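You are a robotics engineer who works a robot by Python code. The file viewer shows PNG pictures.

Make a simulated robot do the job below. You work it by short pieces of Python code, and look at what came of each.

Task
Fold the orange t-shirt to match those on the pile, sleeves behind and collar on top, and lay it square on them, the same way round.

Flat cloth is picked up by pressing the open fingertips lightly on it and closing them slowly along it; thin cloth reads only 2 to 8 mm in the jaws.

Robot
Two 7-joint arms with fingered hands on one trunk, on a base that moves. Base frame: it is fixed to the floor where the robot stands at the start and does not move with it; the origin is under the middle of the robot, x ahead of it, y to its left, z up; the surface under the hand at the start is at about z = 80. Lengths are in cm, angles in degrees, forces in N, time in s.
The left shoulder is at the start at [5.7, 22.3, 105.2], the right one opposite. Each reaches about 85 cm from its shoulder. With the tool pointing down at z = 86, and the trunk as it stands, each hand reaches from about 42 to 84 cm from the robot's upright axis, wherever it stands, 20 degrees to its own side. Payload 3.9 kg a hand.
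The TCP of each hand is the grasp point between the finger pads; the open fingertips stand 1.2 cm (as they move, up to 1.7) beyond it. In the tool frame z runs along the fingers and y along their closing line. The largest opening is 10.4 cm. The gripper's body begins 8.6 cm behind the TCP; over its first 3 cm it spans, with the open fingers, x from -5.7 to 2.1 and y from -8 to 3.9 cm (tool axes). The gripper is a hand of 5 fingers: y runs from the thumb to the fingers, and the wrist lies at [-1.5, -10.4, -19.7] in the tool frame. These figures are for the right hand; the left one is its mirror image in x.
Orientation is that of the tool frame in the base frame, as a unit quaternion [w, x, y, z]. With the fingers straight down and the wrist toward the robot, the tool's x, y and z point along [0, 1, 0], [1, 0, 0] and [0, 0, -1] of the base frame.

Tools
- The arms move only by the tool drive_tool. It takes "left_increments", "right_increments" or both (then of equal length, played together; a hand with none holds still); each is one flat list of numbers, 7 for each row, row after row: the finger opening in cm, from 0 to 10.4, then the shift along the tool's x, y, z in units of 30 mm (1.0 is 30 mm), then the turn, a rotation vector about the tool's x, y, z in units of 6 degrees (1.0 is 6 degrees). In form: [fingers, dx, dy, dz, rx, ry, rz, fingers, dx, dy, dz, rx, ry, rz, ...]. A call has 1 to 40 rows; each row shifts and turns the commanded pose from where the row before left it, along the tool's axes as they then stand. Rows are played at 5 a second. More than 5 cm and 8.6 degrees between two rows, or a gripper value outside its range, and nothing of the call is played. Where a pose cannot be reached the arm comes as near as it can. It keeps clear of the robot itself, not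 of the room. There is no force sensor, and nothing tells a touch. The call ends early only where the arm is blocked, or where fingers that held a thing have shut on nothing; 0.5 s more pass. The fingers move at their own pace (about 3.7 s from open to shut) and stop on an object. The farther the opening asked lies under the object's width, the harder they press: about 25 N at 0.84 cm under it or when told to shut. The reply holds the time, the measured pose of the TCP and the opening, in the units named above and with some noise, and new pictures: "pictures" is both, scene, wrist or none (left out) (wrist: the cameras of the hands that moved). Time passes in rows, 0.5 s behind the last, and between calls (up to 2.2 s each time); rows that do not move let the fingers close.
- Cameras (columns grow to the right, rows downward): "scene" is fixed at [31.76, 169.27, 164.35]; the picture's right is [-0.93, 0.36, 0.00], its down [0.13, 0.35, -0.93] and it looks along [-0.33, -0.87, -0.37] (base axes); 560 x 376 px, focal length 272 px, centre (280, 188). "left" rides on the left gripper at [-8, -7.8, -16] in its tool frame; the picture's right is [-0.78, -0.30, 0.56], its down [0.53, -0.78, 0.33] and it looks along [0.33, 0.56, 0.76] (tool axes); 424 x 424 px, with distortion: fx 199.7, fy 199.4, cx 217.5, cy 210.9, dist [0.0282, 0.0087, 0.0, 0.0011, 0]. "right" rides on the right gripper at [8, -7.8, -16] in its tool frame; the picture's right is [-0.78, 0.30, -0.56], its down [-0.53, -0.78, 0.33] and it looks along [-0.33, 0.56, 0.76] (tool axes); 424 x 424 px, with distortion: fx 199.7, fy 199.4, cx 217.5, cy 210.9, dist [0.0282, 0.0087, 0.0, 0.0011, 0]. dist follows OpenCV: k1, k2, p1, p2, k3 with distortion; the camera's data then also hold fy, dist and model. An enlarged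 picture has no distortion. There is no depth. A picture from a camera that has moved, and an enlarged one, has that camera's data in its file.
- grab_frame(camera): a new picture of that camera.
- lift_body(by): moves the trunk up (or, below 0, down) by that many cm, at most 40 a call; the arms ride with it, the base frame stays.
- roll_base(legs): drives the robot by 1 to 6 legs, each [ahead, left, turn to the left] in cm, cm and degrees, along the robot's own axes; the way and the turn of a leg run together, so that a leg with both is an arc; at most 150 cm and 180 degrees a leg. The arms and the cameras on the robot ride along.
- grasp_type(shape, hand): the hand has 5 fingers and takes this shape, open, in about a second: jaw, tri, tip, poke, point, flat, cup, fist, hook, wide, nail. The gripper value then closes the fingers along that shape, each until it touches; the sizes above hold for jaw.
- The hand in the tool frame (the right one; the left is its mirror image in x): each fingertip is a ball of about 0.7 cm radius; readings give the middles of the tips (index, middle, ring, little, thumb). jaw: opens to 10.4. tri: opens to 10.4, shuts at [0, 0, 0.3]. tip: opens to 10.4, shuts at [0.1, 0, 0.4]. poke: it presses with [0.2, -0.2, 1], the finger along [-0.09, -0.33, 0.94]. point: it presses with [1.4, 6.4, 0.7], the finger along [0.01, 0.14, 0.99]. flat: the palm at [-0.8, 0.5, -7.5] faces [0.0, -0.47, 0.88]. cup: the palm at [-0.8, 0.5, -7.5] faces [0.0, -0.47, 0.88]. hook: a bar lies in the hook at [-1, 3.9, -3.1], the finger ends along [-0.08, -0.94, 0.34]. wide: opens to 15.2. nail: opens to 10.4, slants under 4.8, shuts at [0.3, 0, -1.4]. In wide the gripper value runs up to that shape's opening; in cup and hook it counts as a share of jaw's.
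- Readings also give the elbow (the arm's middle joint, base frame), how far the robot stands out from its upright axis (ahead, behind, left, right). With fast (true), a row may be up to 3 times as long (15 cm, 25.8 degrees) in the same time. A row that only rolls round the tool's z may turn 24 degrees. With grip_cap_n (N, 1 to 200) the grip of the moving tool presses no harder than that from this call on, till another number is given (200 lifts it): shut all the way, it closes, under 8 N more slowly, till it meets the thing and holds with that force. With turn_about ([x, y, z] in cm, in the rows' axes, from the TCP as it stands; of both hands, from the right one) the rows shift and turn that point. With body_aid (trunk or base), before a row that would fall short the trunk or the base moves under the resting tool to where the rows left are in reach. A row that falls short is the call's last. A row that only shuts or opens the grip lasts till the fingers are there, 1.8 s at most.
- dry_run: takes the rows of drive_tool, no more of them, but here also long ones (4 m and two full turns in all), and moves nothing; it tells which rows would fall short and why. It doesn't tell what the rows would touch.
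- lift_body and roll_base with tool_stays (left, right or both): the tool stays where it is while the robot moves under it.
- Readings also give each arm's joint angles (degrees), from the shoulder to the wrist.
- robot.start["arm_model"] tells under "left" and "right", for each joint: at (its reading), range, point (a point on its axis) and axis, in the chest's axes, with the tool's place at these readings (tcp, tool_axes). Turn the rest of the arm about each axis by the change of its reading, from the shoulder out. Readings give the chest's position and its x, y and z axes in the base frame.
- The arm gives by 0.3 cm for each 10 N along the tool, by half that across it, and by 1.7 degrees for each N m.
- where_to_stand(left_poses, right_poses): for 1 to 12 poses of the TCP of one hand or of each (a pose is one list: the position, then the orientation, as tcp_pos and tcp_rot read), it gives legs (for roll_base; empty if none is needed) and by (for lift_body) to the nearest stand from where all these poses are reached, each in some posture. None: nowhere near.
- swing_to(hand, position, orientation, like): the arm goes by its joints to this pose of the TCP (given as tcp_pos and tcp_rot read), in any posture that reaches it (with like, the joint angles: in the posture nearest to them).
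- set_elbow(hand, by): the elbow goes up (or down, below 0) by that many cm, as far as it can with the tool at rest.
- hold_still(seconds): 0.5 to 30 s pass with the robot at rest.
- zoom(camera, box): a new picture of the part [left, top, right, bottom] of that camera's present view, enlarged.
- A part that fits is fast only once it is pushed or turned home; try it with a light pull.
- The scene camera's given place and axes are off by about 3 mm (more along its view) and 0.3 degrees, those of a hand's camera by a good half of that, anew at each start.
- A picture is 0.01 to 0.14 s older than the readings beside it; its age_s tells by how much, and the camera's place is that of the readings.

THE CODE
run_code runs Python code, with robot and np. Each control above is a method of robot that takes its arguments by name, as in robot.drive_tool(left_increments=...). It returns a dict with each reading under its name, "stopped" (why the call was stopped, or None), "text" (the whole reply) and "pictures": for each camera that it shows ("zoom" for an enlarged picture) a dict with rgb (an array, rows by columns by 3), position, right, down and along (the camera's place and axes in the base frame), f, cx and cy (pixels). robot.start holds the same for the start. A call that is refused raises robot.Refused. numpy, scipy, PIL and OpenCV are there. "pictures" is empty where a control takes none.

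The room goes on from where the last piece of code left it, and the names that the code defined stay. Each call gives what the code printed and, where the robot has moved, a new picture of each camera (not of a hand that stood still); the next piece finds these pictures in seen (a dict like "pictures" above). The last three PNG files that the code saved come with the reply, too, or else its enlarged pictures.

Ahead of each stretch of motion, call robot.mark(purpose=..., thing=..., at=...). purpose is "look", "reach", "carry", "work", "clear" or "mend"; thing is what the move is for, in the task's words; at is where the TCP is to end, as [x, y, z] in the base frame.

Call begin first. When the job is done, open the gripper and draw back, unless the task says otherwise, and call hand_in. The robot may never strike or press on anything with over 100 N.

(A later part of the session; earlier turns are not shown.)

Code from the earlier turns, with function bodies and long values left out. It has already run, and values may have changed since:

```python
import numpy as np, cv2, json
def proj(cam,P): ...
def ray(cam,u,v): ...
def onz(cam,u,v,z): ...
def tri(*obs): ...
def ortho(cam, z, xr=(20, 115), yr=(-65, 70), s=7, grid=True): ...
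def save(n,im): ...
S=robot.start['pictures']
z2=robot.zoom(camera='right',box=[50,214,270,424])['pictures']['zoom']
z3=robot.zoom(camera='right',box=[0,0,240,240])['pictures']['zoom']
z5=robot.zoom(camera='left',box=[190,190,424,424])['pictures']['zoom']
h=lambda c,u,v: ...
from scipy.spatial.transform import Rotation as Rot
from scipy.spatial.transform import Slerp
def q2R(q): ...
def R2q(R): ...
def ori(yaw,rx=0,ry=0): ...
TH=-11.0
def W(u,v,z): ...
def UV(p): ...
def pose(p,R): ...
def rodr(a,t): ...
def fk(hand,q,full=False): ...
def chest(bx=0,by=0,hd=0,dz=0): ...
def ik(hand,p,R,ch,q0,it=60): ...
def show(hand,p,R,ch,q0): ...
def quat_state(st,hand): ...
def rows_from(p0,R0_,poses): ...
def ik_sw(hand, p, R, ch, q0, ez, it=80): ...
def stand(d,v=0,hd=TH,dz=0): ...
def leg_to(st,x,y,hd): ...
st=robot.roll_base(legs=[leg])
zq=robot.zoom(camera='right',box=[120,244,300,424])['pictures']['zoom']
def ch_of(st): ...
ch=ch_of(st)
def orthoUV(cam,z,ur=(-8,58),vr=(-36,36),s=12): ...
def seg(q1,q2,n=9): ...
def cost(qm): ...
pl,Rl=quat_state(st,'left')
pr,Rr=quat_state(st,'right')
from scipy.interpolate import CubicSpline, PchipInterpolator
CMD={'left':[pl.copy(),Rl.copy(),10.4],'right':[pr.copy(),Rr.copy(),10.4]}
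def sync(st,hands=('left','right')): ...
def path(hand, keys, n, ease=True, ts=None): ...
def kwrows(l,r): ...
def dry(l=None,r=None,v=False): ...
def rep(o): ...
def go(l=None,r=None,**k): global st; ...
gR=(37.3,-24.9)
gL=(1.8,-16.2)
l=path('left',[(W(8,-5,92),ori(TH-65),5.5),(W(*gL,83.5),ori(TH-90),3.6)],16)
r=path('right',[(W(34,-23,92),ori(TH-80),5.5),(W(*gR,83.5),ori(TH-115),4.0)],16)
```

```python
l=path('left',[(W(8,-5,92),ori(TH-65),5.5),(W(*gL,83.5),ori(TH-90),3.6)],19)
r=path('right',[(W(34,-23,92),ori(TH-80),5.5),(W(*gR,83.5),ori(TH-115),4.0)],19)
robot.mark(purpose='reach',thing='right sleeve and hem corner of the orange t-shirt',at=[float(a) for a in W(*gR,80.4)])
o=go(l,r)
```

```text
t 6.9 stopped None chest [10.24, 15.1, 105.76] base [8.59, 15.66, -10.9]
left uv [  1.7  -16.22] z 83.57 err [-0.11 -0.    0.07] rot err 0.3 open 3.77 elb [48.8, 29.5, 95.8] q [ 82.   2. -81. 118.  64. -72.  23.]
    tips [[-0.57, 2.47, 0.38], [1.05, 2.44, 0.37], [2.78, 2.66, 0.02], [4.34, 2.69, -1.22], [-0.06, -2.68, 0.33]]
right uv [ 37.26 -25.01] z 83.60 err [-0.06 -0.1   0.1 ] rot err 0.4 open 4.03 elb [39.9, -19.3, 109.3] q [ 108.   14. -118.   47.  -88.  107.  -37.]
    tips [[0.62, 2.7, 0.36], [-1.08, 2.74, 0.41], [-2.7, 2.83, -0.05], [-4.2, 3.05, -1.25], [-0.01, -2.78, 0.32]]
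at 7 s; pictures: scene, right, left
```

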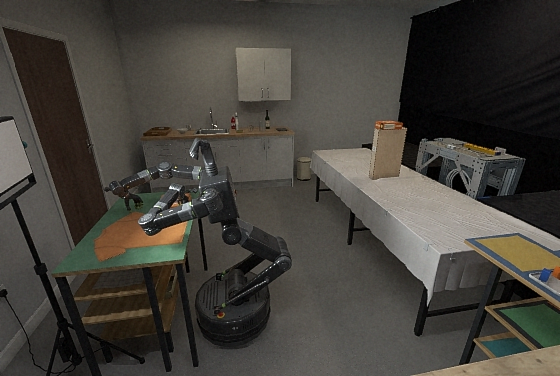

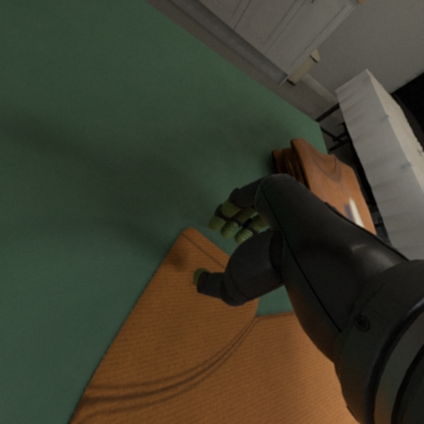

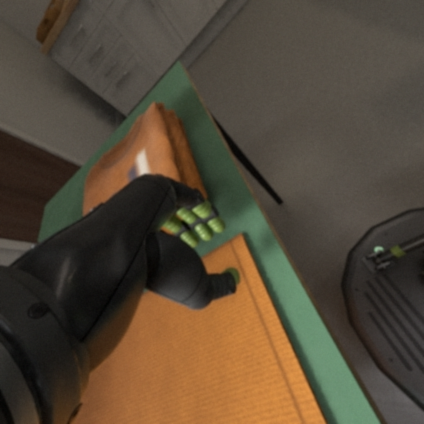

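```python
S2=dict(seen)
zr=robot.zoom(camera='right',box=[150,190,290,330])['pictures']['zoom']
zl=robot.zoom(camera='left',box=[160,180,290,310])['pictures']['zoom']
zs2=robot.zoom(camera='scene',box=[110,185,200,245])['pictures']['zoom']
def up(c,f=2): return cv2.resize(c['rgb'],None,fx=f,fy=f,interpolation=cv2.INTER_CUBIC)
def bright(im,g=0.75): return (255*(im/255.)**g).astype(np.uint8)
save('a.png',bright(up(zr)));save('b.png',up(zl));save('c.png',up(zs2))
```

```text
at 7 s; pictures: a.png, b.png, c.png
```

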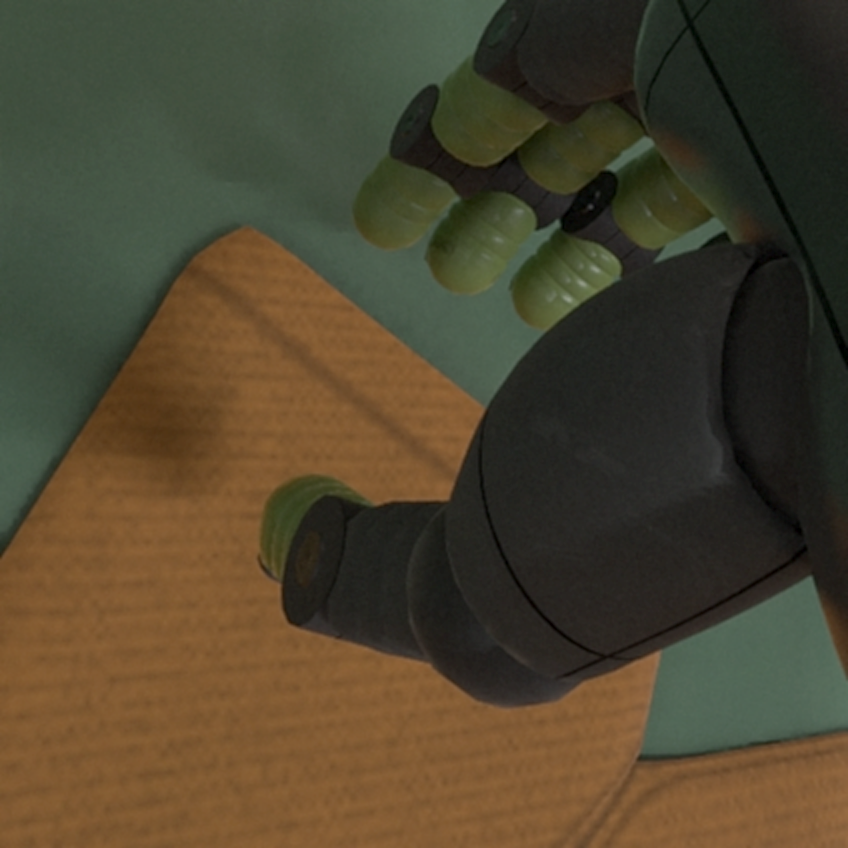

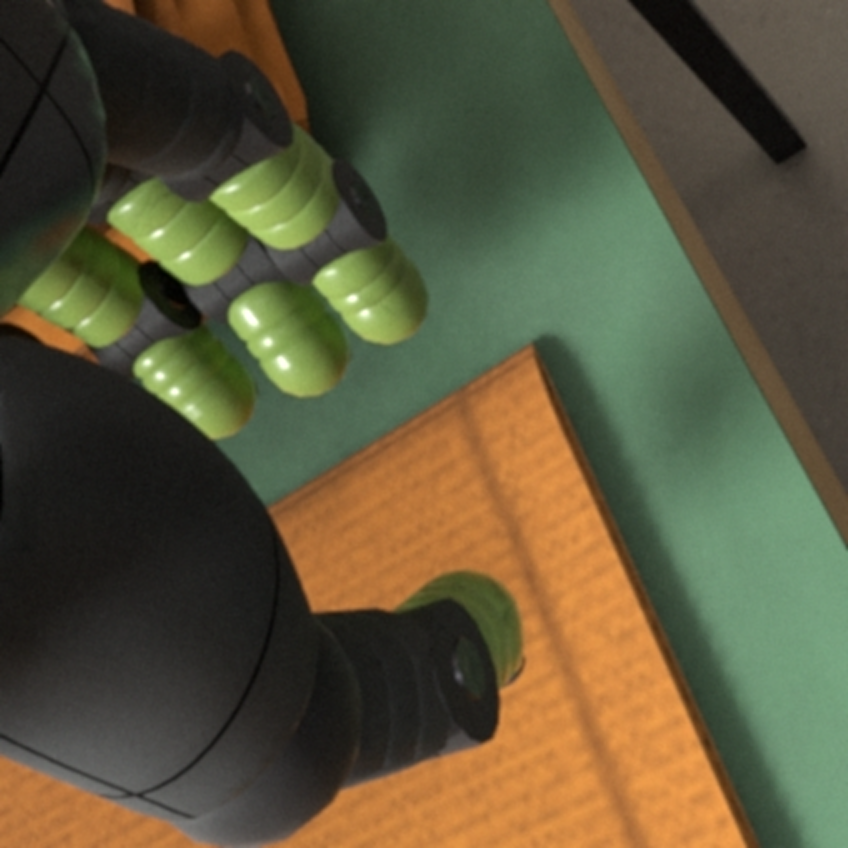

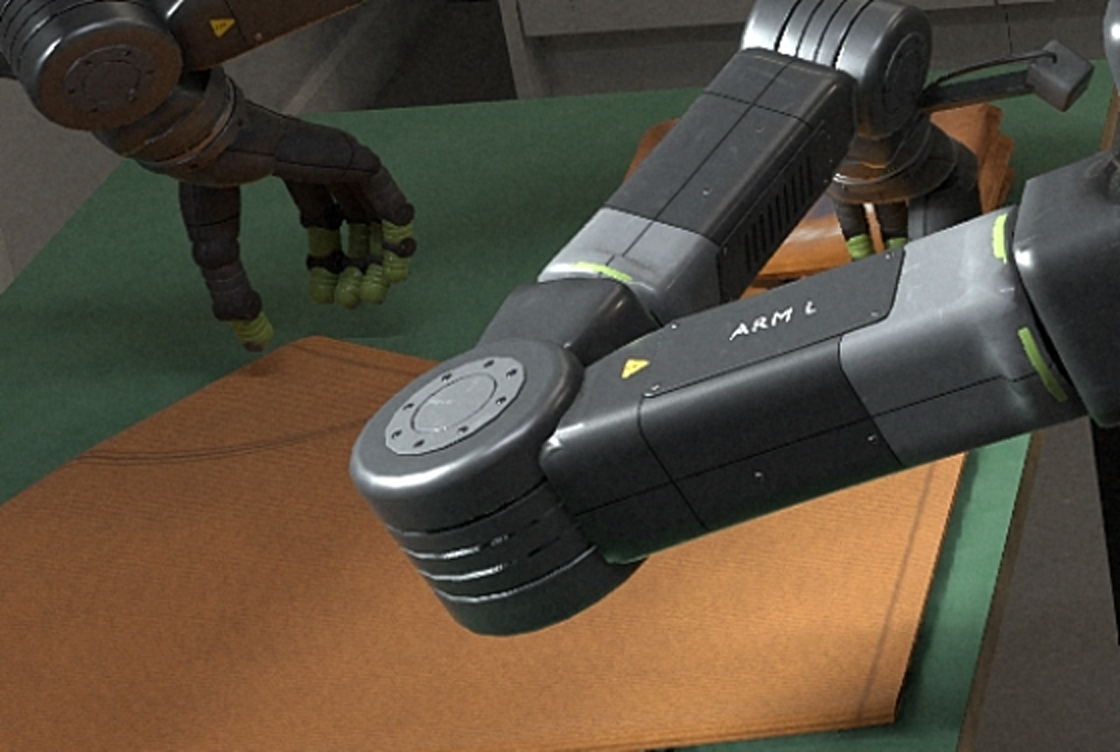

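```python
def pt(*o):
    p,e=tri(*o);print('uv',UV(p),'z %.2f'%p[2],e);return p
pt(h(zr,247,226),h(z3,767,762));pt(h(zr,247,226),h(z3,767,762),h(z2,645,47))
pt(h(zr,638,759),h(z3,585,748));pt(h(zr,638,759),h(zq,300,2))
pt(h(zl,532,346),(S['right'],14.5,381.5))
for z in(79,79.5,80):
    print(z,UV(onz(zl,266,173,z)),UV(onz(zl,135,255,z)),'|',UV(onz(zr,123.5,113,z)),UV(onz(zr,242,202,z)))
# table edge: near edge seen by the left camera now and at the start
for z in(78.5,79,79.5):
    print(z,UV(onz(zl,274,0,z)),UV(onz(zl,424,275,z)),UV(onz(z5,34,301.5,z)),UV(onz(z5,424,262,z)))
```

```text
uv [ 37.74 -28.22] z 80.17 [0.11, 0.11]
uv [ 37.74 -28.27] z 80.16 [0.15, 0.07, 0.08]
uv [ 29.38 -18.48] z 80.15 [0.1, 0.1]
uv [ 29.29 -18.5 ] z 80.11 [0.14, 0.14]
uv [  0.2  -18.32] z 80.37 [0.14, 0.14]
79 [  0.75 -18.89] [  7.13 -18.8 ] | [ 37.17 -28.51] [ 31.62 -25.26]
79.5 [  0.58 -18.64] [  6.8  -18.55] | [ 37.42 -28.34] [ 32.01 -25.17]
80 [  0.41 -18.39] [  6.47 -18.3 ] | [ 37.68 -28.17] [ 32.39 -25.08]
78.5 [ -2.38 -25.66] [ -2.47 -13.4 ] [-3.38 34.69] [-3.19  0.65]
79 [ -2.47 -25.26] [ -2.56 -13.29] [-3.32 34.31] [-3.13  0.7 ]
79.5 [ -2.56 -24.86] [ -2.65 -13.18] [-3.26 33.93] [-3.07  0.75]
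at 7 s; pictures: none, as the robot has not moved
```

```python
gR=(36.7,-24.5);gL=(2.2,-16.3)
l=path('left',[(W(*gL,80.9),ori(TH-90),3.2)],5)
r=path('right',[(W(*gR,80.9),ori(TH-115),4.0)],5)
o=go(l,r)
def look(boxr=(150,190,290,330),boxl=(160,180,290,310),sc=None):
    global zr,zl,zs2
    zr=robot.zoom(camera='right',box=list(boxr))['pictures']['zoom']
    zl=robot.zoom(camera='left',box=list(boxl))['pictures']['zoom']
    save('a.png',np.hstack([bright(up(zl,1.5),.85),bright(up(zr,1.5),.75)]))
    if sc:
        zs2=robot.zoom(camera='scene',box=list(sc))['pictures']['zoom'];save('c.png',up(zs2))
look(sc=(120,195,165,225))
```

```text
t 8.4 stopped None chest [10.14, 15.13, 105.79] base [8.59, 15.65, -10.9]
left uv [  2.07 -16.45] z 81.28 err [-0.16 -0.12  0.38] rot err 0.2 open 3.11 elb [48.4, 30.0, 94.41] q [ 80.   2. -83. 116.  62. -69.  22.]
    tips [[-0.57, 2.33, 0.42], [1.06, 2.3, 0.48], [2.67, 2.45, -0.04], [4.27, 2.57, -1.2], [0.0, -2.11, 0.22]]
right uv [ 36.65 -24.67] z 81.24 err [-0.08 -0.16  0.34] rot err 0.6 open 4.07 elb [39.9, -19.71, 108.2] q [ 106.   14. -118.   50.  -88.  106.  -34.]
    tips [[0.62, 2.7, 0.36], [-1.08, 2.74, 0.41], [-2.7, 2.83, -0.05], [-4.2, 3.05, -1.25], [0.0, -2.79, 0.3]]
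at 8 s; pictures: scene, right, left, a.png, c.png
```

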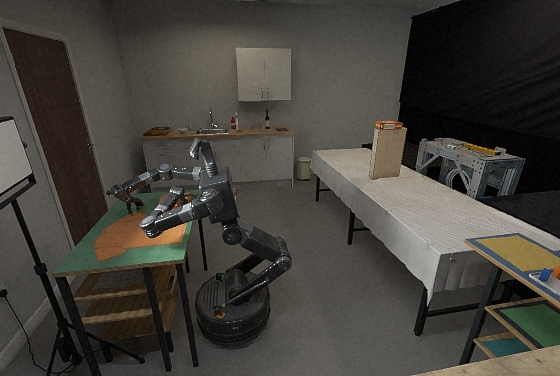

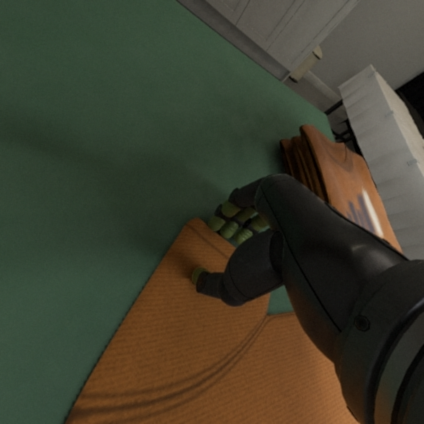

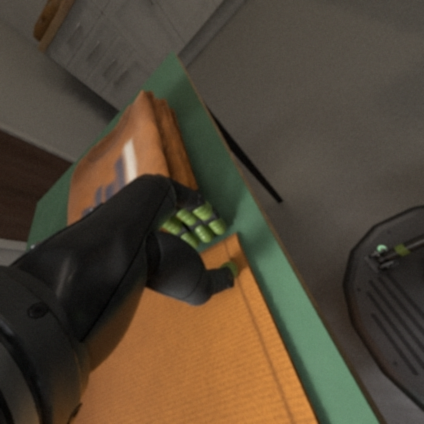

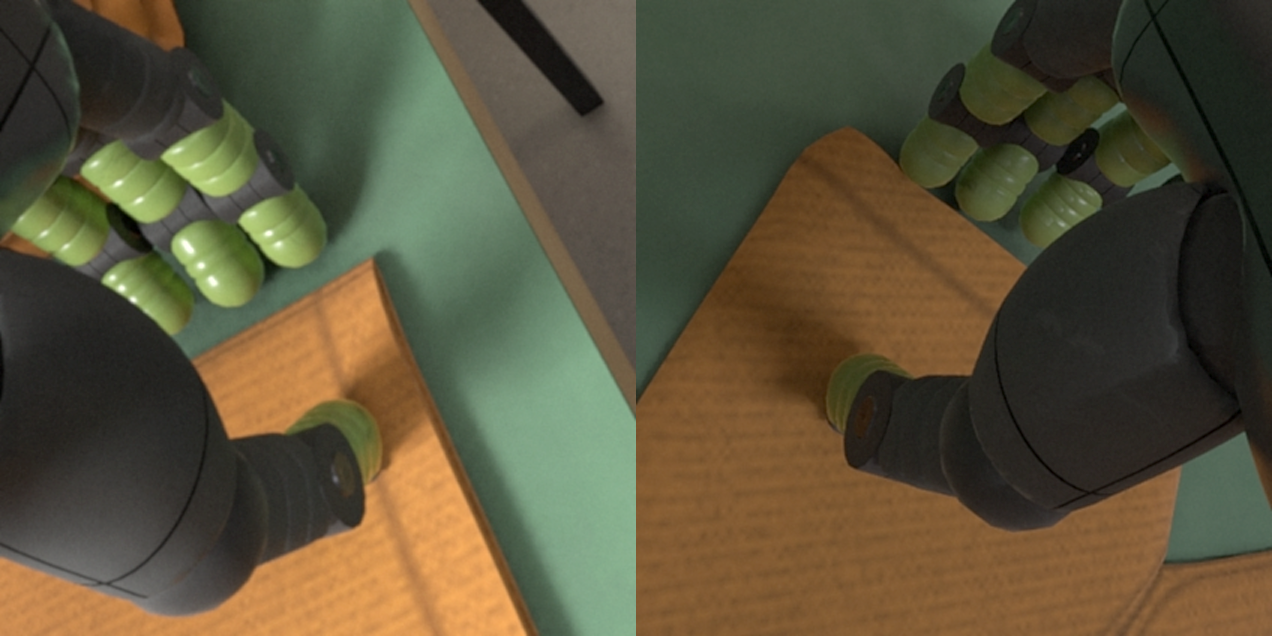

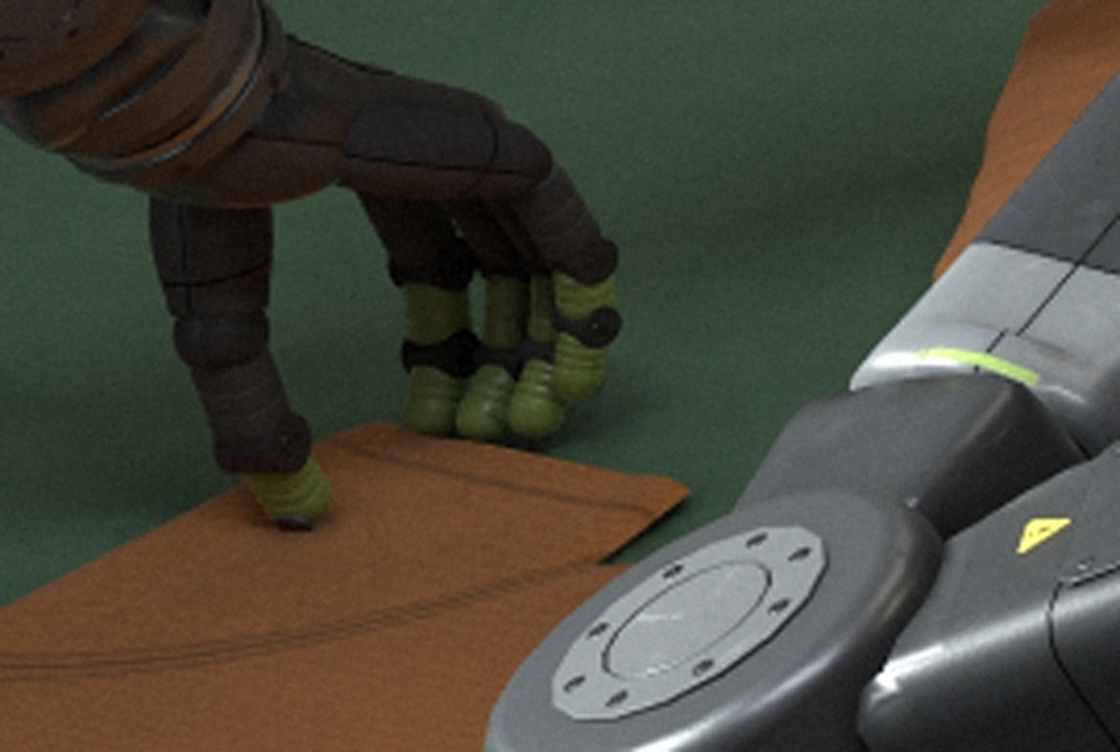

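```python
def pinch_rows(hand,n=8,keep=-1,frac=1.0,dz=0.0,extra=3):
    # close along the cloth; keep=-1: thumb stays put, +1: fingers stay put, 0: both move
    p,R,g=CMD[hand];out=[]
    for i in range(1,n+1):
        gi=g*(1-i/n)
        out.append((p+R[:,1]*keep*frac*(g-gi)/2+np.array([0,0,dz*i/n]),R,gi))
    return out+[out[-1]]*extra
robot.mark(purpose='work',thing='fold the right side and sleeve of the orange t-shirt',at=[float(a) for a in W(36.7,3,82)])
o=go(pinch_rows('left',7,frac=0.8),pinch_rows('right',7,frac=0.8))
look(sc=(120,195,165,225))
```

```text
t 11.0 stopped None chest [10.2, 15.14, 105.77] base [8.59, 15.66, -10.9]
left uv [  2.09 -15.13] z 81.20 err [-0.13 -0.09  0.3 ] rot err 0.2 open 0.74 elb [48.6, 31.3, 94.3] q [ 80.   5. -83. 119.  62. -69.  21.]
    tips [[-0.55, 1.1, 0.43], [1.04, 1.17, 0.32], [2.72, 0.73, 0.06], [4.29, 0.89, -1.21], [-0.1, -0.35, 0.02]]
right uv [ 37.36 -23.17] z 81.22 err [-0.04 -0.11  0.32] rot err 0.3 open 0.55 elb [40.7, -17.8, 107.6] q [ 106.   11. -118.   44.  -88.  106.  -36.]
    tips [[0.6, 1.33, 0.53], [-1.23, 0.78, 0.28], [-2.69, 0.59, -0.05], [-4.28, 0.86, -1.29], [0.21, -0.02, -0.08]]
at 11 s; pictures: scene, right, left, a.png, c.png
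```

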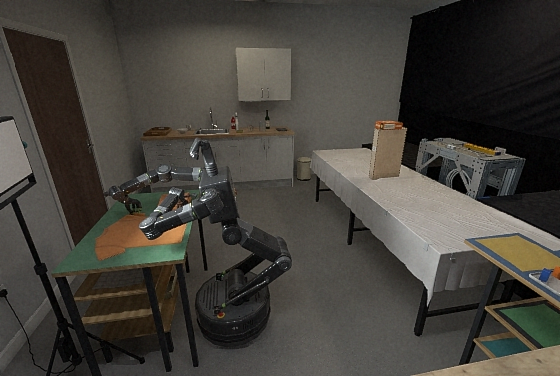

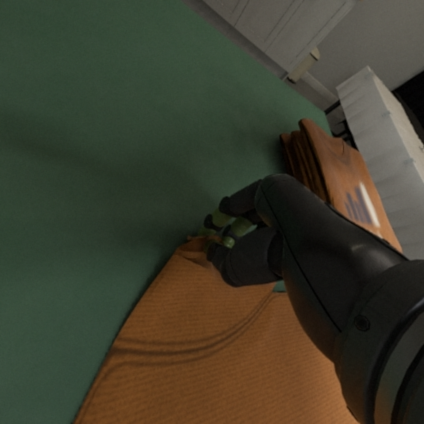

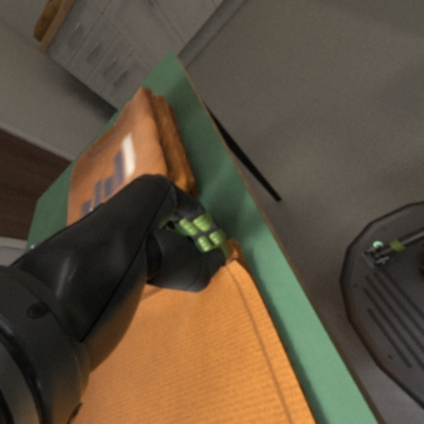

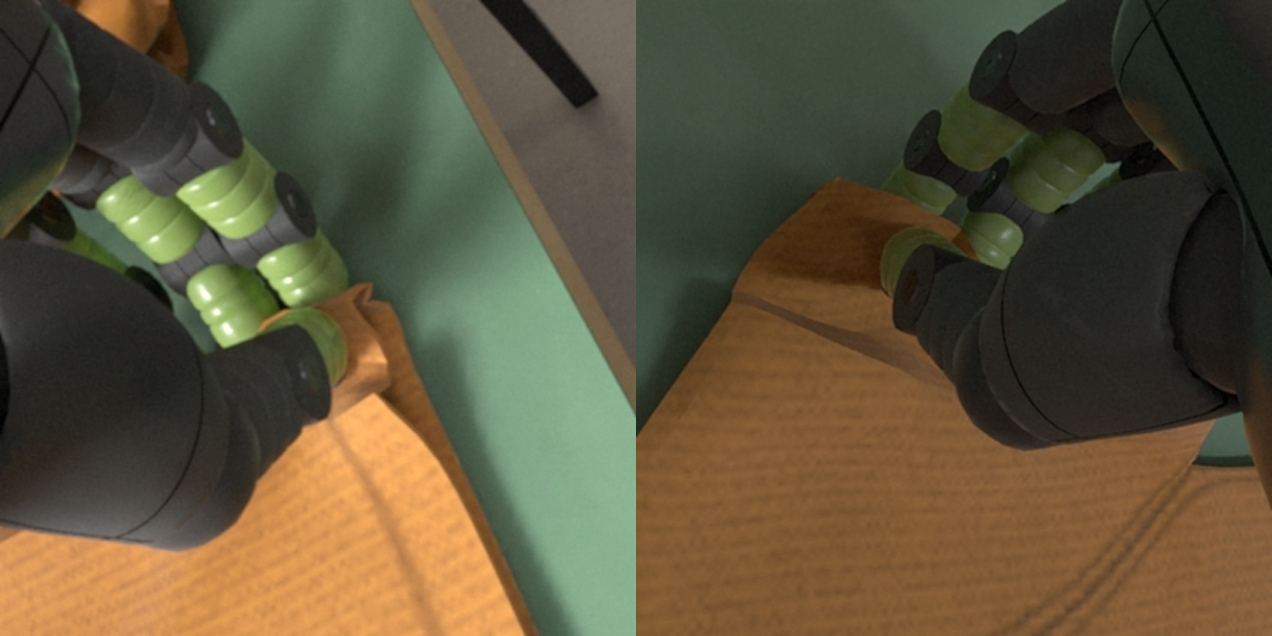

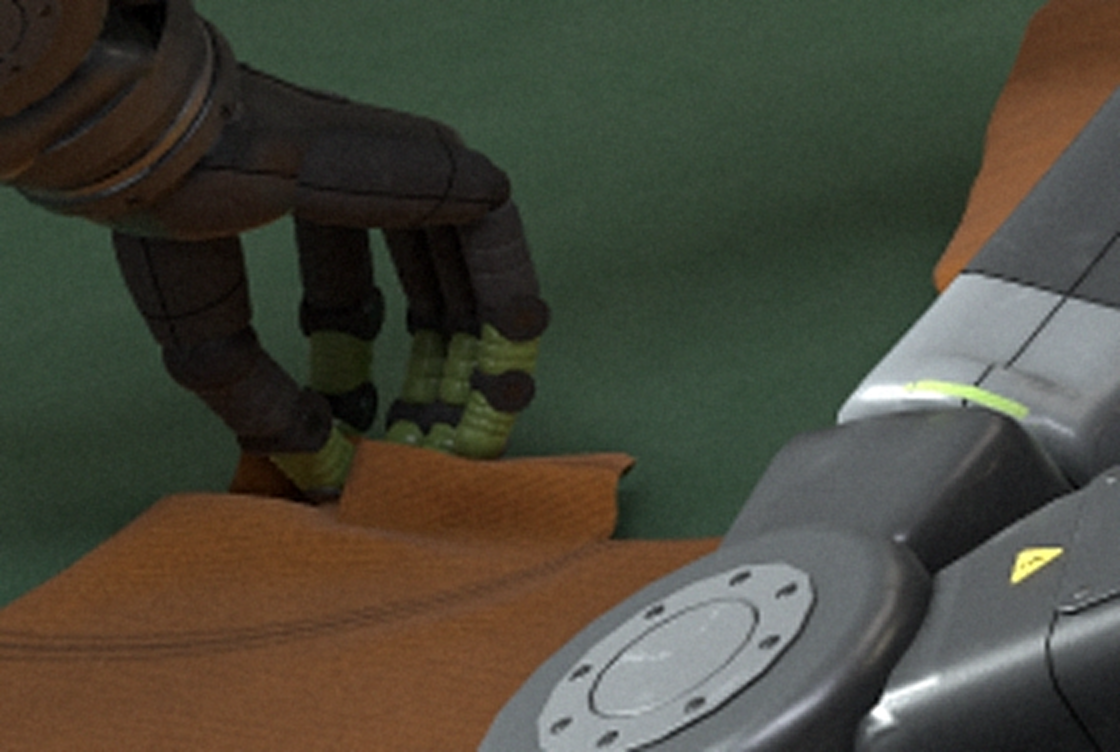

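```python
def arc(p0,p1,H,yaw0,yaw1,a0,a1,n,g=0.0,rx0=0,rx1=0,ease='none'):
    out=[]
    for i in range(1,n+1):
        s=i/n
        if ease=='in': s=0.5*s+0.5*s*s
        if ease=='out': s=1.5*s-0.5*s*s
        if ease=='both': s=0.5*s+0.5*(0.5-0.5*np.cos(np.pi*s))
        a=np.radians(a0+(a1-a0)*s);f=(1-np.cos(a))/2;t=a/np.pi
        p=p0+(p1-p0)*f+np.array([0,0,H*np.sin(a)])
        out.append((p,ori(TH+yaw0+(yaw1-yaw0)*t,rx0+(rx1-rx0)*t),g))
    return out
pL0=CMD['left'][0].copy();pR0=CMD['right'][0].copy()
pL1=W(2.2,-4.6,82.3);pR1=W(36.9,3.6,82.3)
l=arc(pL0,pL1,4.2,-90,-90,0,110,12,ease='in');r=arc(pR0,pR1,11.0,-115,-62,0,110,12,ease='in')
l2=arc(pL0,pL1,4.2,-90,-90,110,180,8);r2=arc(pR0,pR1,11.0,-115,-62,110,180,8)
o=dry(l+l2,r+r2)
if 'every row' in o['text']:
    o=go(l,r)
    zs2=robot.zoom(camera='scene',box=[85,185,205,266])['pictures']['zoom'];save('c.png',up(zs2))
```

```text
left_increments max step 1.2 cm 0.0 deg
right_increments max step 3.0 cm 3.9 deg
every row is in reach
t 14.5 stopped None chest [10.25, 15.19, 105.78] base [8.59, 15.66, -10.9]
left uv [ 2.08 -8.07] z 85.93 err [-0.13 -0.02  0.14] rot err 0.3 open 0.15 elb [49.8, 37.4, 96.7] q [ 83.  16. -75. 130.  71. -73.  21.]
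    tips [[-0.78, 1.15, 0.57], [1.12, 0.44, 0.11], [2.63, 0.31, 0.06], [4.16, 0.53, -1.2], [-0.37, 0.03, -0.02]]
right uv [36.98 -5.24] z 92.34 err [-0.09 -0.06  0.16] rot err 0.3 open 0.04 elb [41.6, -8.3, 112.6] q [ 114.   -6. -106.   46.  -97.  112.  -54.]
    tips [[1.57, 0.68, 0.34], [-1.15, 0.82, 0.43], [-2.69, 0.34, 0.12], [-4.27, 0.35, -1.21], [0.34, 0.18, -0.15]]
at 15 s; pictures: scene, right, left, c.png
```

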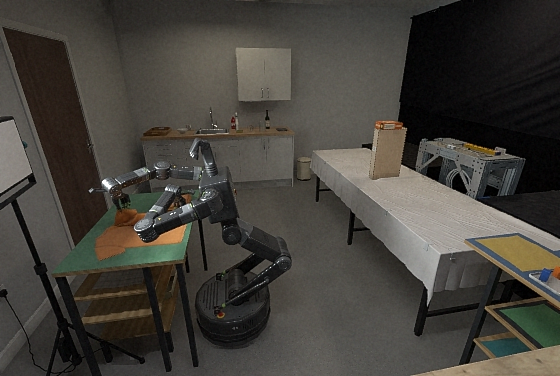

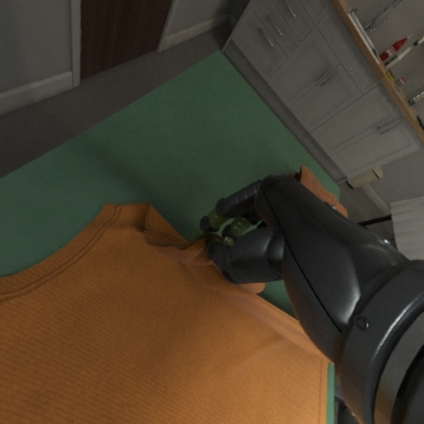

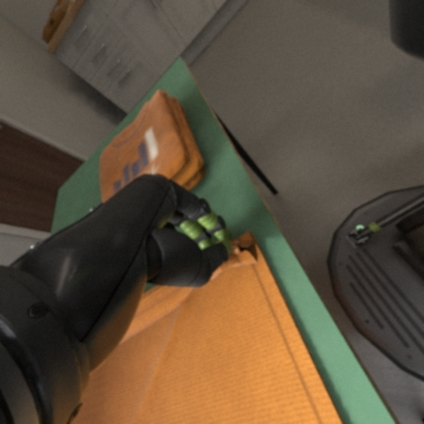

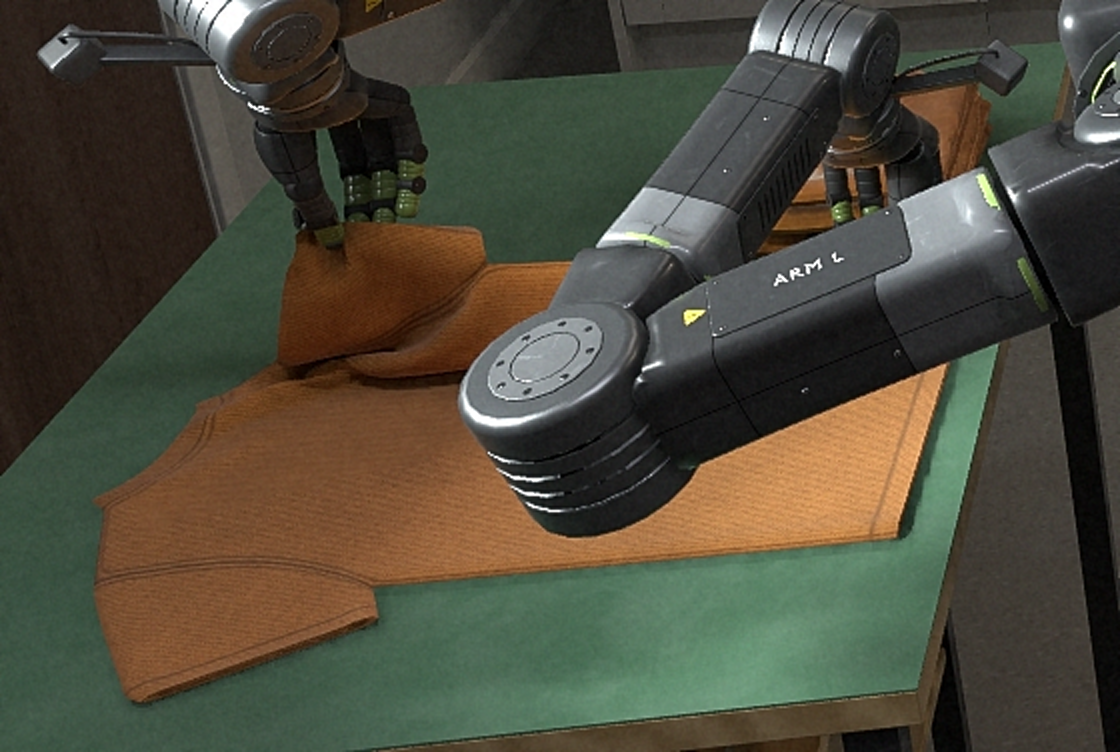

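```python
l2=arc(pL0,pL1,4.2,-90,-90,110,180,8,ease='out');r2=arc(pR0,pR1,11.0,-115,-62,110,180,8,ease='out')
o=go(l2,r2)
S3=dict(seen)
zs2=robot.zoom(camera='scene',box=[85,185,205,266])['pictures']['zoom'];save('c.png',up(zs2))
fl=robot.grab_frame(camera='left')['pictures']['left'];fr=robot.grab_frame(camera='right')['pictures']['right']
save('b.png',np.hstack([orthoUV(fl,80.8,s=10,vr=(-25,25)),orthoUV(fr,80.8,s=10,vr=(-25,25))]))
```

```text
t 18.9 stopped None chest [10.24, 15.28, 105.8] base [8.59, 15.66, -10.9]
left uv [ 2.16 -4.7 ] z 82.45 err [-0.06 -0.09  0.15] rot err 0.2 open 0.15 elb [48.6, 42.0, 94.5] q [ 78.  24. -78. 134.  68. -70.  17.]
    tips [[-0.78, 1.15, 0.57], [1.12, 0.44, 0.11], [2.63, 0.31, 0.06], [4.16, 0.53, -1.2], [-0.37, 0.03, -0.02]]
right uv [36.83  3.43] z 82.42 err [-0.1  -0.15  0.12] rot err 0.2 open 0.0 elb [42.3, -4.2, 105.4] q [ 100.  -13. -100.   45. -115.  102.  -62.]
    tips [[1.11, 1.11, 0.53], [-1.03, 0.85, 0.36], [-2.7, 0.19, 0.07], [-4.34, 0.25, -1.22], [0.22, 0.42, -0.18]]
at 19 s; pictures: scene, right, left, c.png, b.png
```

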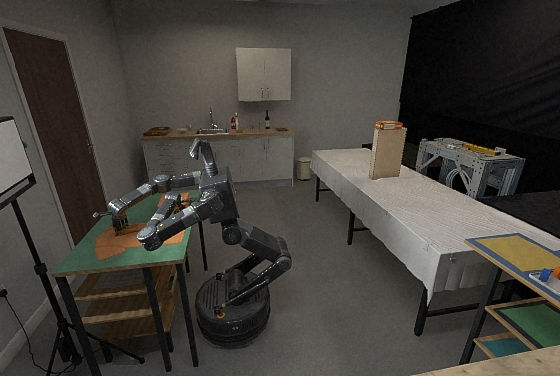

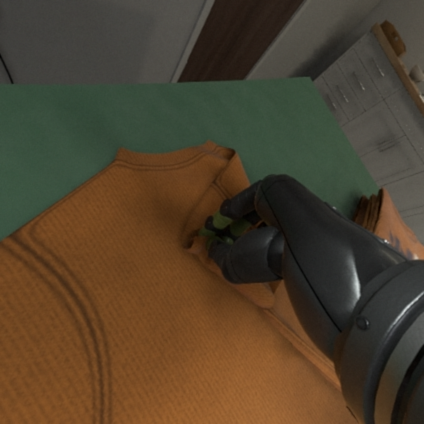

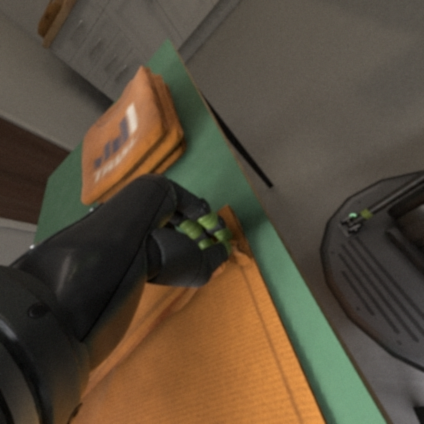

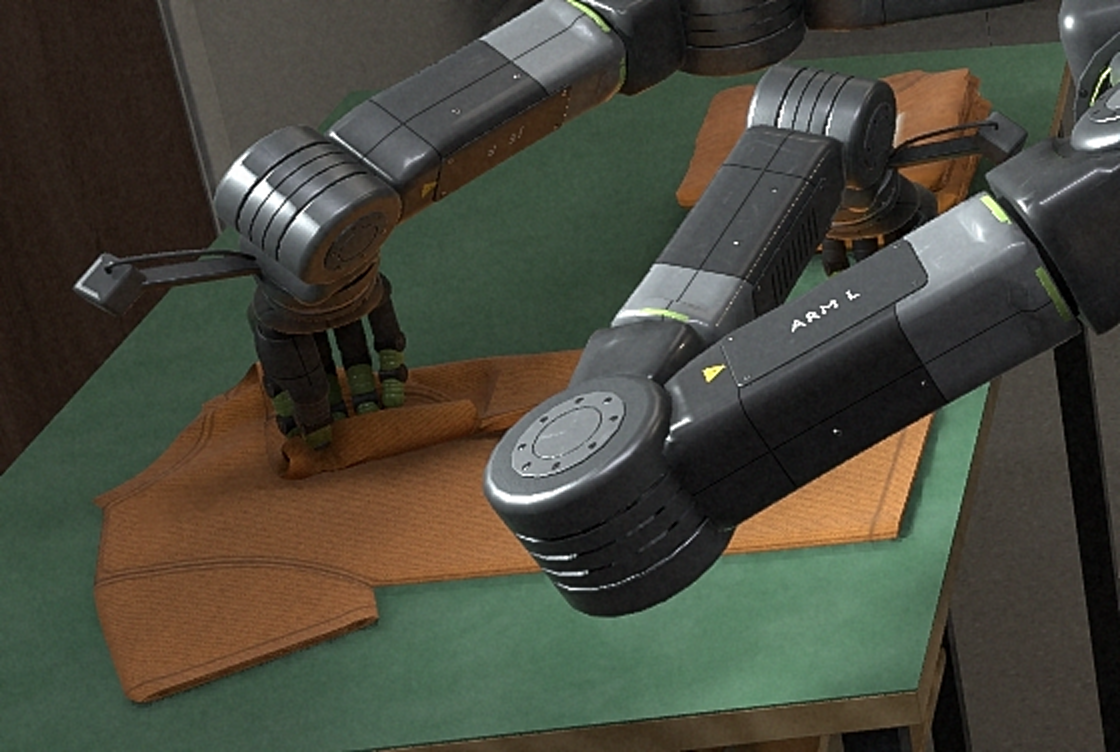

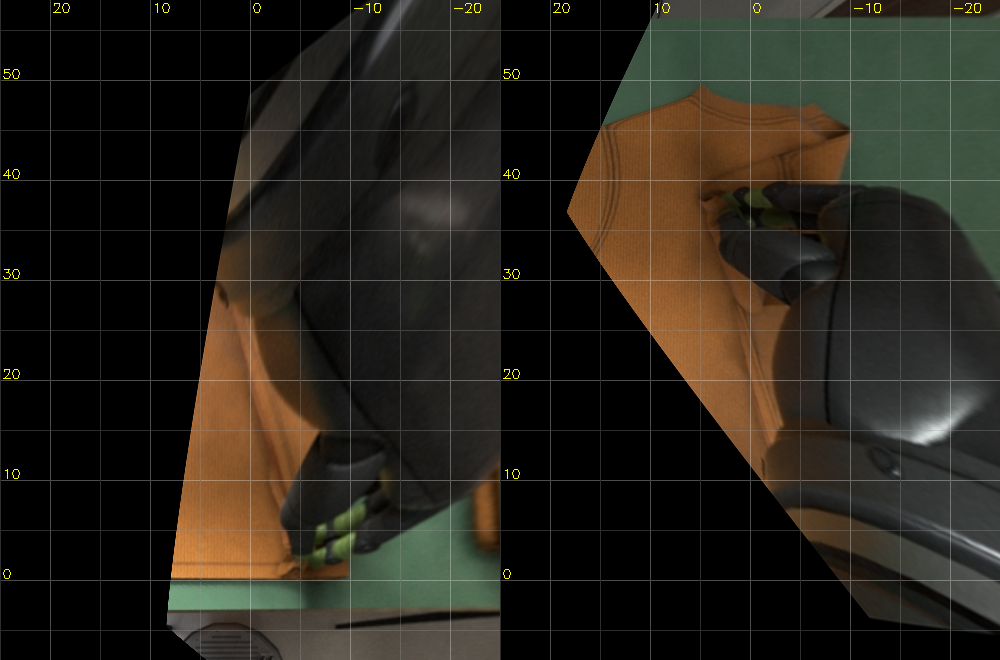

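```python
robot.mark(purpose='clear',thing='right side of the orange t-shirt',at=[float(a) for a in W(36,7,90)])
RL=CMD['left'][1];RR=CMD['right'][1]
l=path('left',[(W(2.2,-3.6,82.4),RL,2.2),(W(2.2,-2.2,82.9),RL,3.4),(W(3,1,89),RL,3.8)],12,ease=False,ts=[.35,.62,1])
r=path('right',[(W(36.5,4.5,82.4),RR,2.2),(W(36,5.8,82.9),RR,3.4),(W(33,7,90),ori(TH-45),3.8)],12,ease=False,ts=[.35,.62,1])
o=dry(l,r)
if 'every row' in o['text']:
    o=go(l,r)
def views(z=80.8,ur=(-8,58),vr=(-25,25),s=10,box=(85,185,205,266)):
    global fl,fr,zs2
    zs2=robot.zoom(camera='scene',box=list(box))['pictures']['zoom'];save('c.png',up(zs2))
    fl=robot.grab_frame(camera='left')['pictures']['left'];fr=robot.grab_frame(camera='right')['pictures']['right']
    save('b.png',np.hstack([orthoUV(c,z,ur=ur,s=s,vr=vr) for c in(fl,fr,zs2)]))
views(vr=(-20,25))
```

```text
left_increments max step 2.1 cm 0.0 deg
right_increments max step 2.5 cm 3.7 deg
every row is in reach
t 22.3 stopped None chest [10.22, 15.33, 105.86] base [8.59, 15.66, -10.9]
left uv [2.89 0.92] z 89.14 err [-0.13 -0.06  0.14] rot err 0.3 open 3.77 elb [48.4, 47.6, 99.5] q [ 86.  34. -68. 138.  86. -72.  13.]
    tips [[-0.55, 2.62, 0.41], [1.11, 2.64, 0.35], [2.71, 2.6, 0.04], [4.26, 2.76, -1.18], [-0.01, -2.69, 0.32]]
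right uv [32.91  6.87] z 90.14 err [-0.11 -0.11  0.14] rot err 0.1 open 3.77 elb [42.0, -6.7, 110.6] q [ 109.   -8.  -96.   64. -112.  104.  -67.]
    tips [[0.59, 2.51, 0.4], [-1.12, 2.59, 0.39], [-2.76, 2.56, -0.02], [-4.28, 2.9, -1.22], [-0.06, -2.7, 0.34]]
at 22 s; pictures: scene, right, left, c.png, b.png
```

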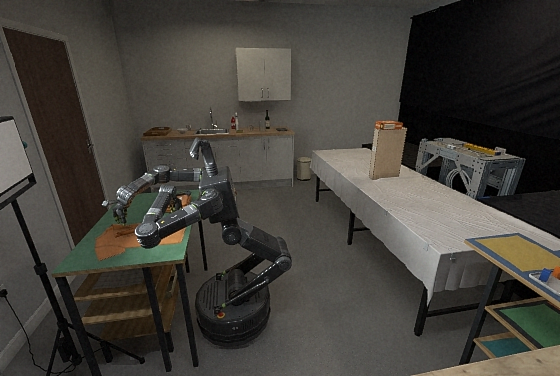

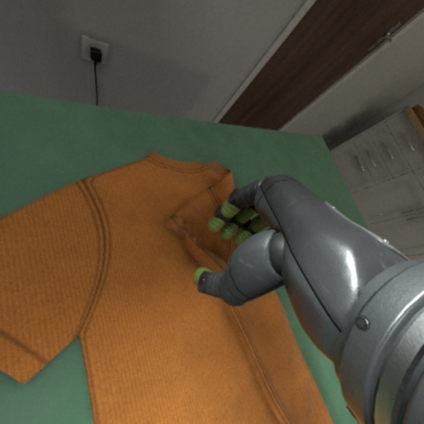

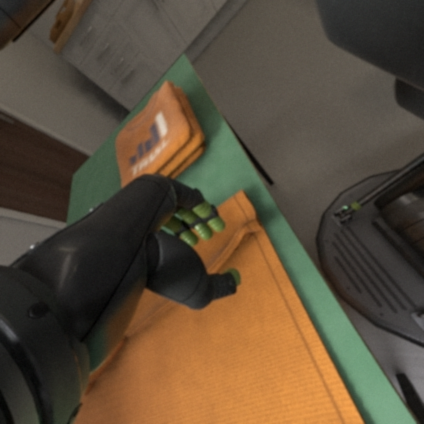

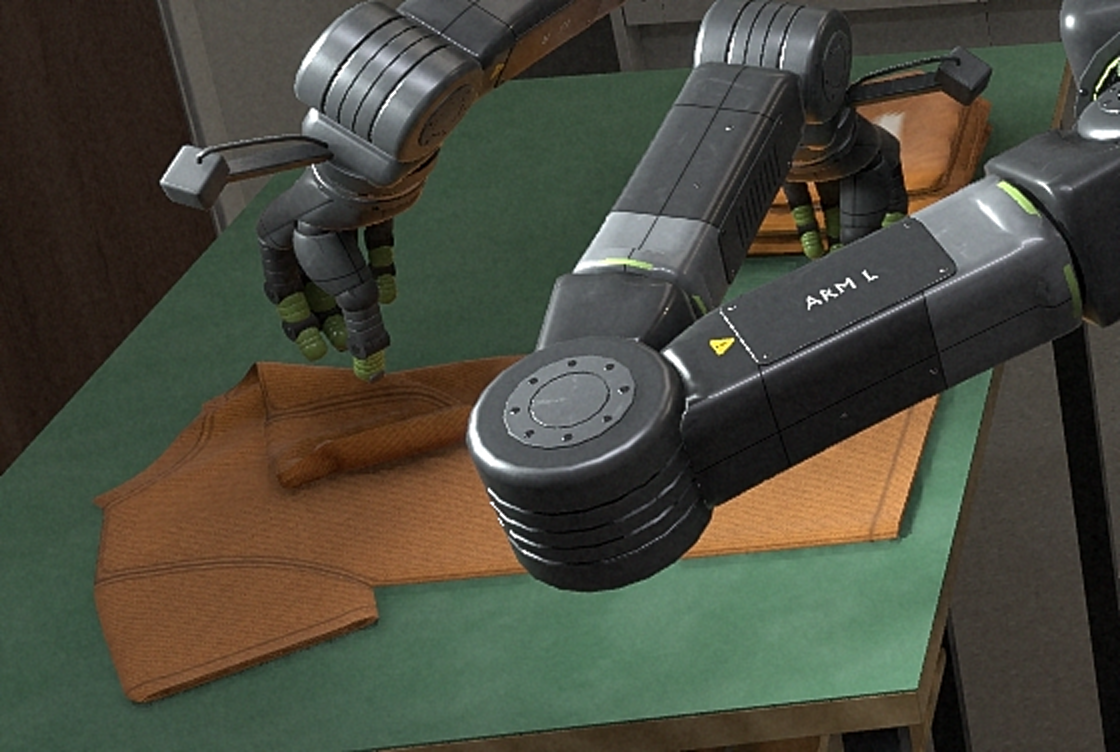

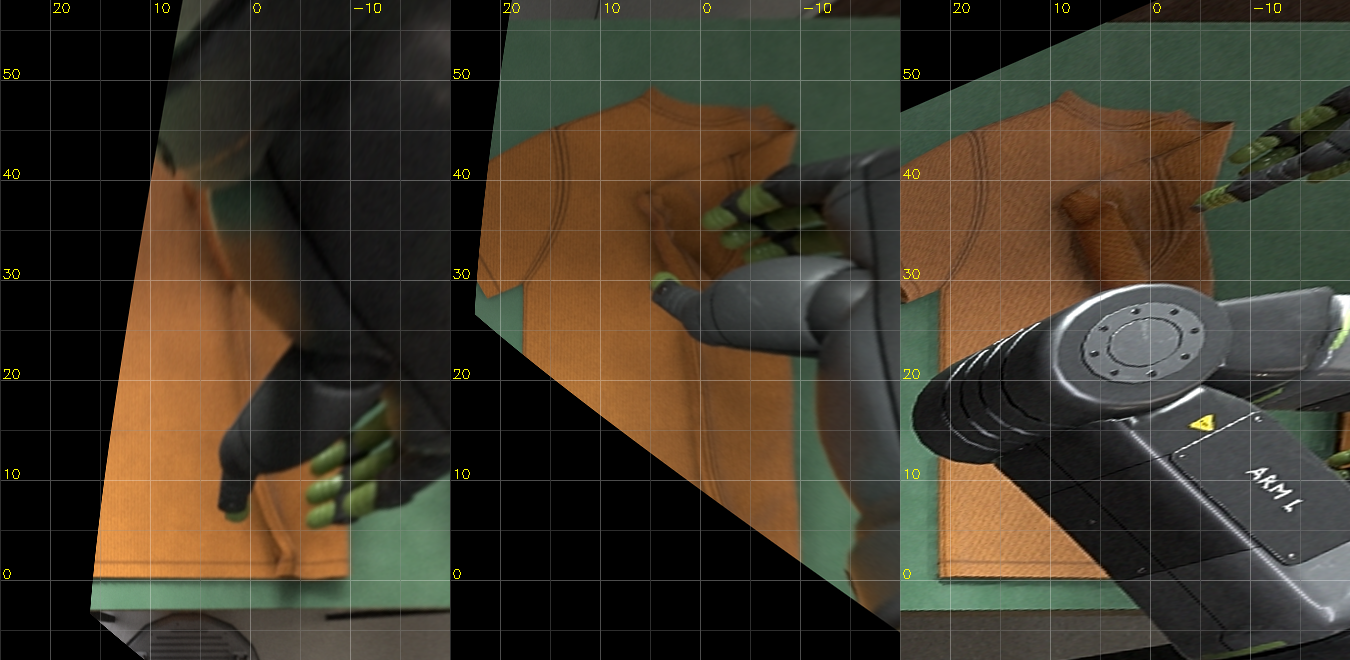

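```python
zr=robot.zoom(camera='right',box=[130,140,280,290])['pictures']['zoom']
zl=robot.zoom(camera='left',box=[170,170,300,300])['pictures']['zoom']
zs2=robot.zoom(camera='scene',box=[100,215,150,248])['pictures']['zoom']
save('a.png',bright(up(zr)));save('b.png',up(zl));save('c.png',bright(up(zs2)))
```

```text
at 22 s; pictures: a.png, b.png, c.png
```

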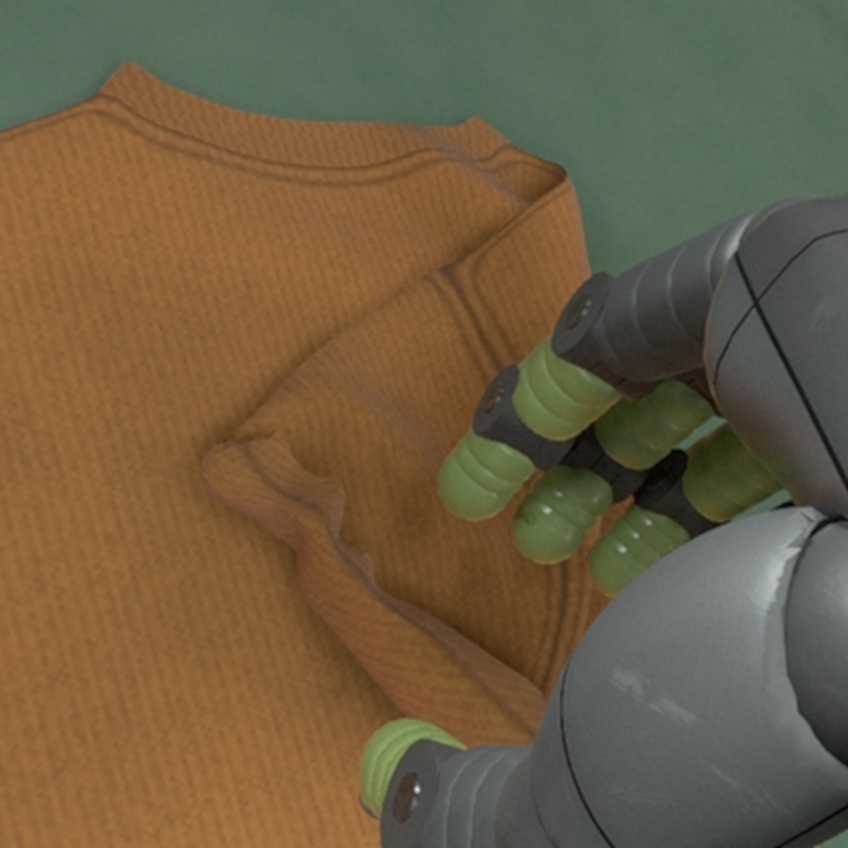

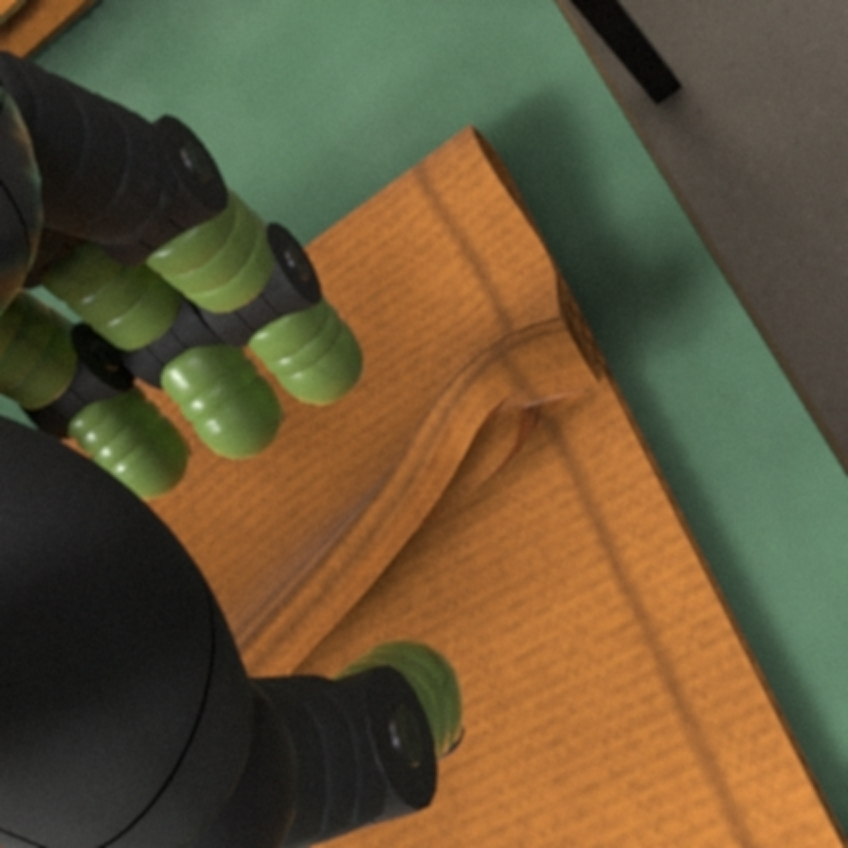

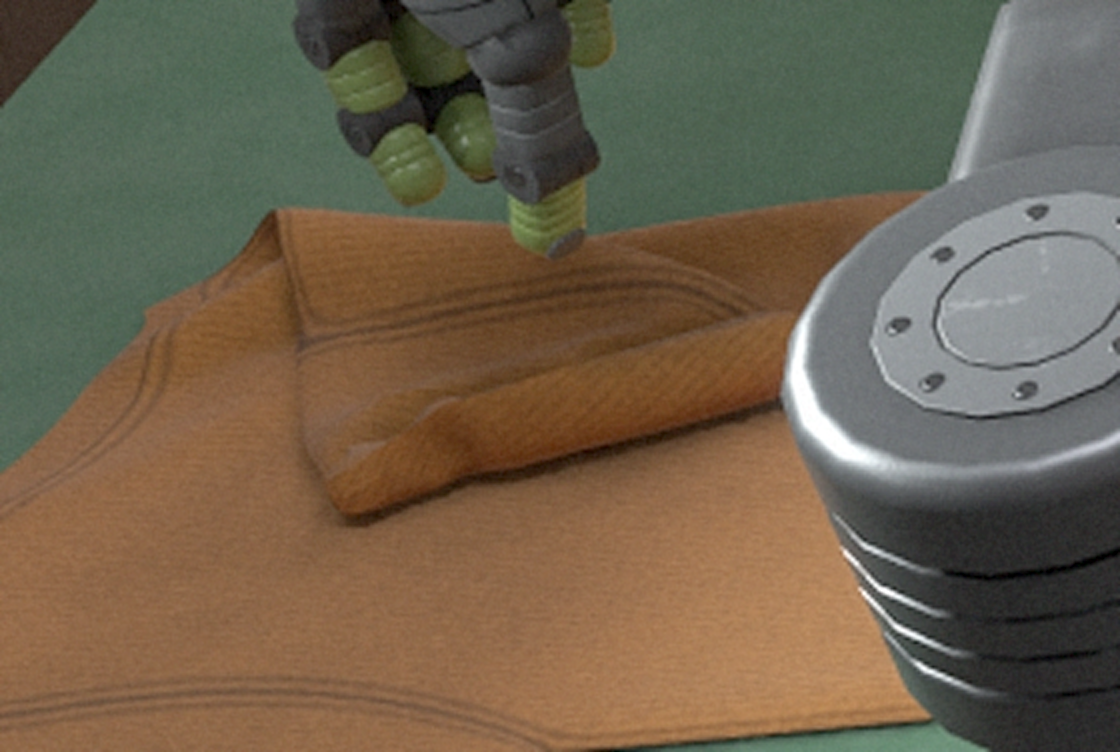

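```python
pt(h(zr,338,487),h(zs2,447,400))
pt(h(zr,205,470),h(zs2,345,512))
pt(h(zr,455,268),h(zs2,300,342))
pt(h(zr,568,178),h(zs2,275,210))
pt(h(zr,477,117),h(zs2,146,317))
for z in(81,82): print(UV(onz(zr,545/2,700/2,z)),UV(onz(zr,400/2,600/2,z)))
print(UV(onz(zl,236,63,80.8)),UV(onz(zl,152,123,80.8)),UV(onz(zl,280,160,81.5)))
```

```text
uv [37.16  3.03] z 80.74 [0.36, 0.36]
uv [38.86  5.69] z 79.16 [0.51, 0.51]
uv [43.83 -5.12] z 78.47 [0.6, 0.6]
uv [ 46.   -10.14] z 80.01 [0.54, 0.54]
uv [ 50.34 -10.54] z 76.61 [0.4, 0.4]
[29.77 -0.97] [33.57  2.32]
[29.9  -0.22] [33.55  2.95]
[ 0.35 -9.91] [ 5.46 -9.83] [ 0.38 -3.98]
at 22 s; pictures: none, as the robot has not moved
```

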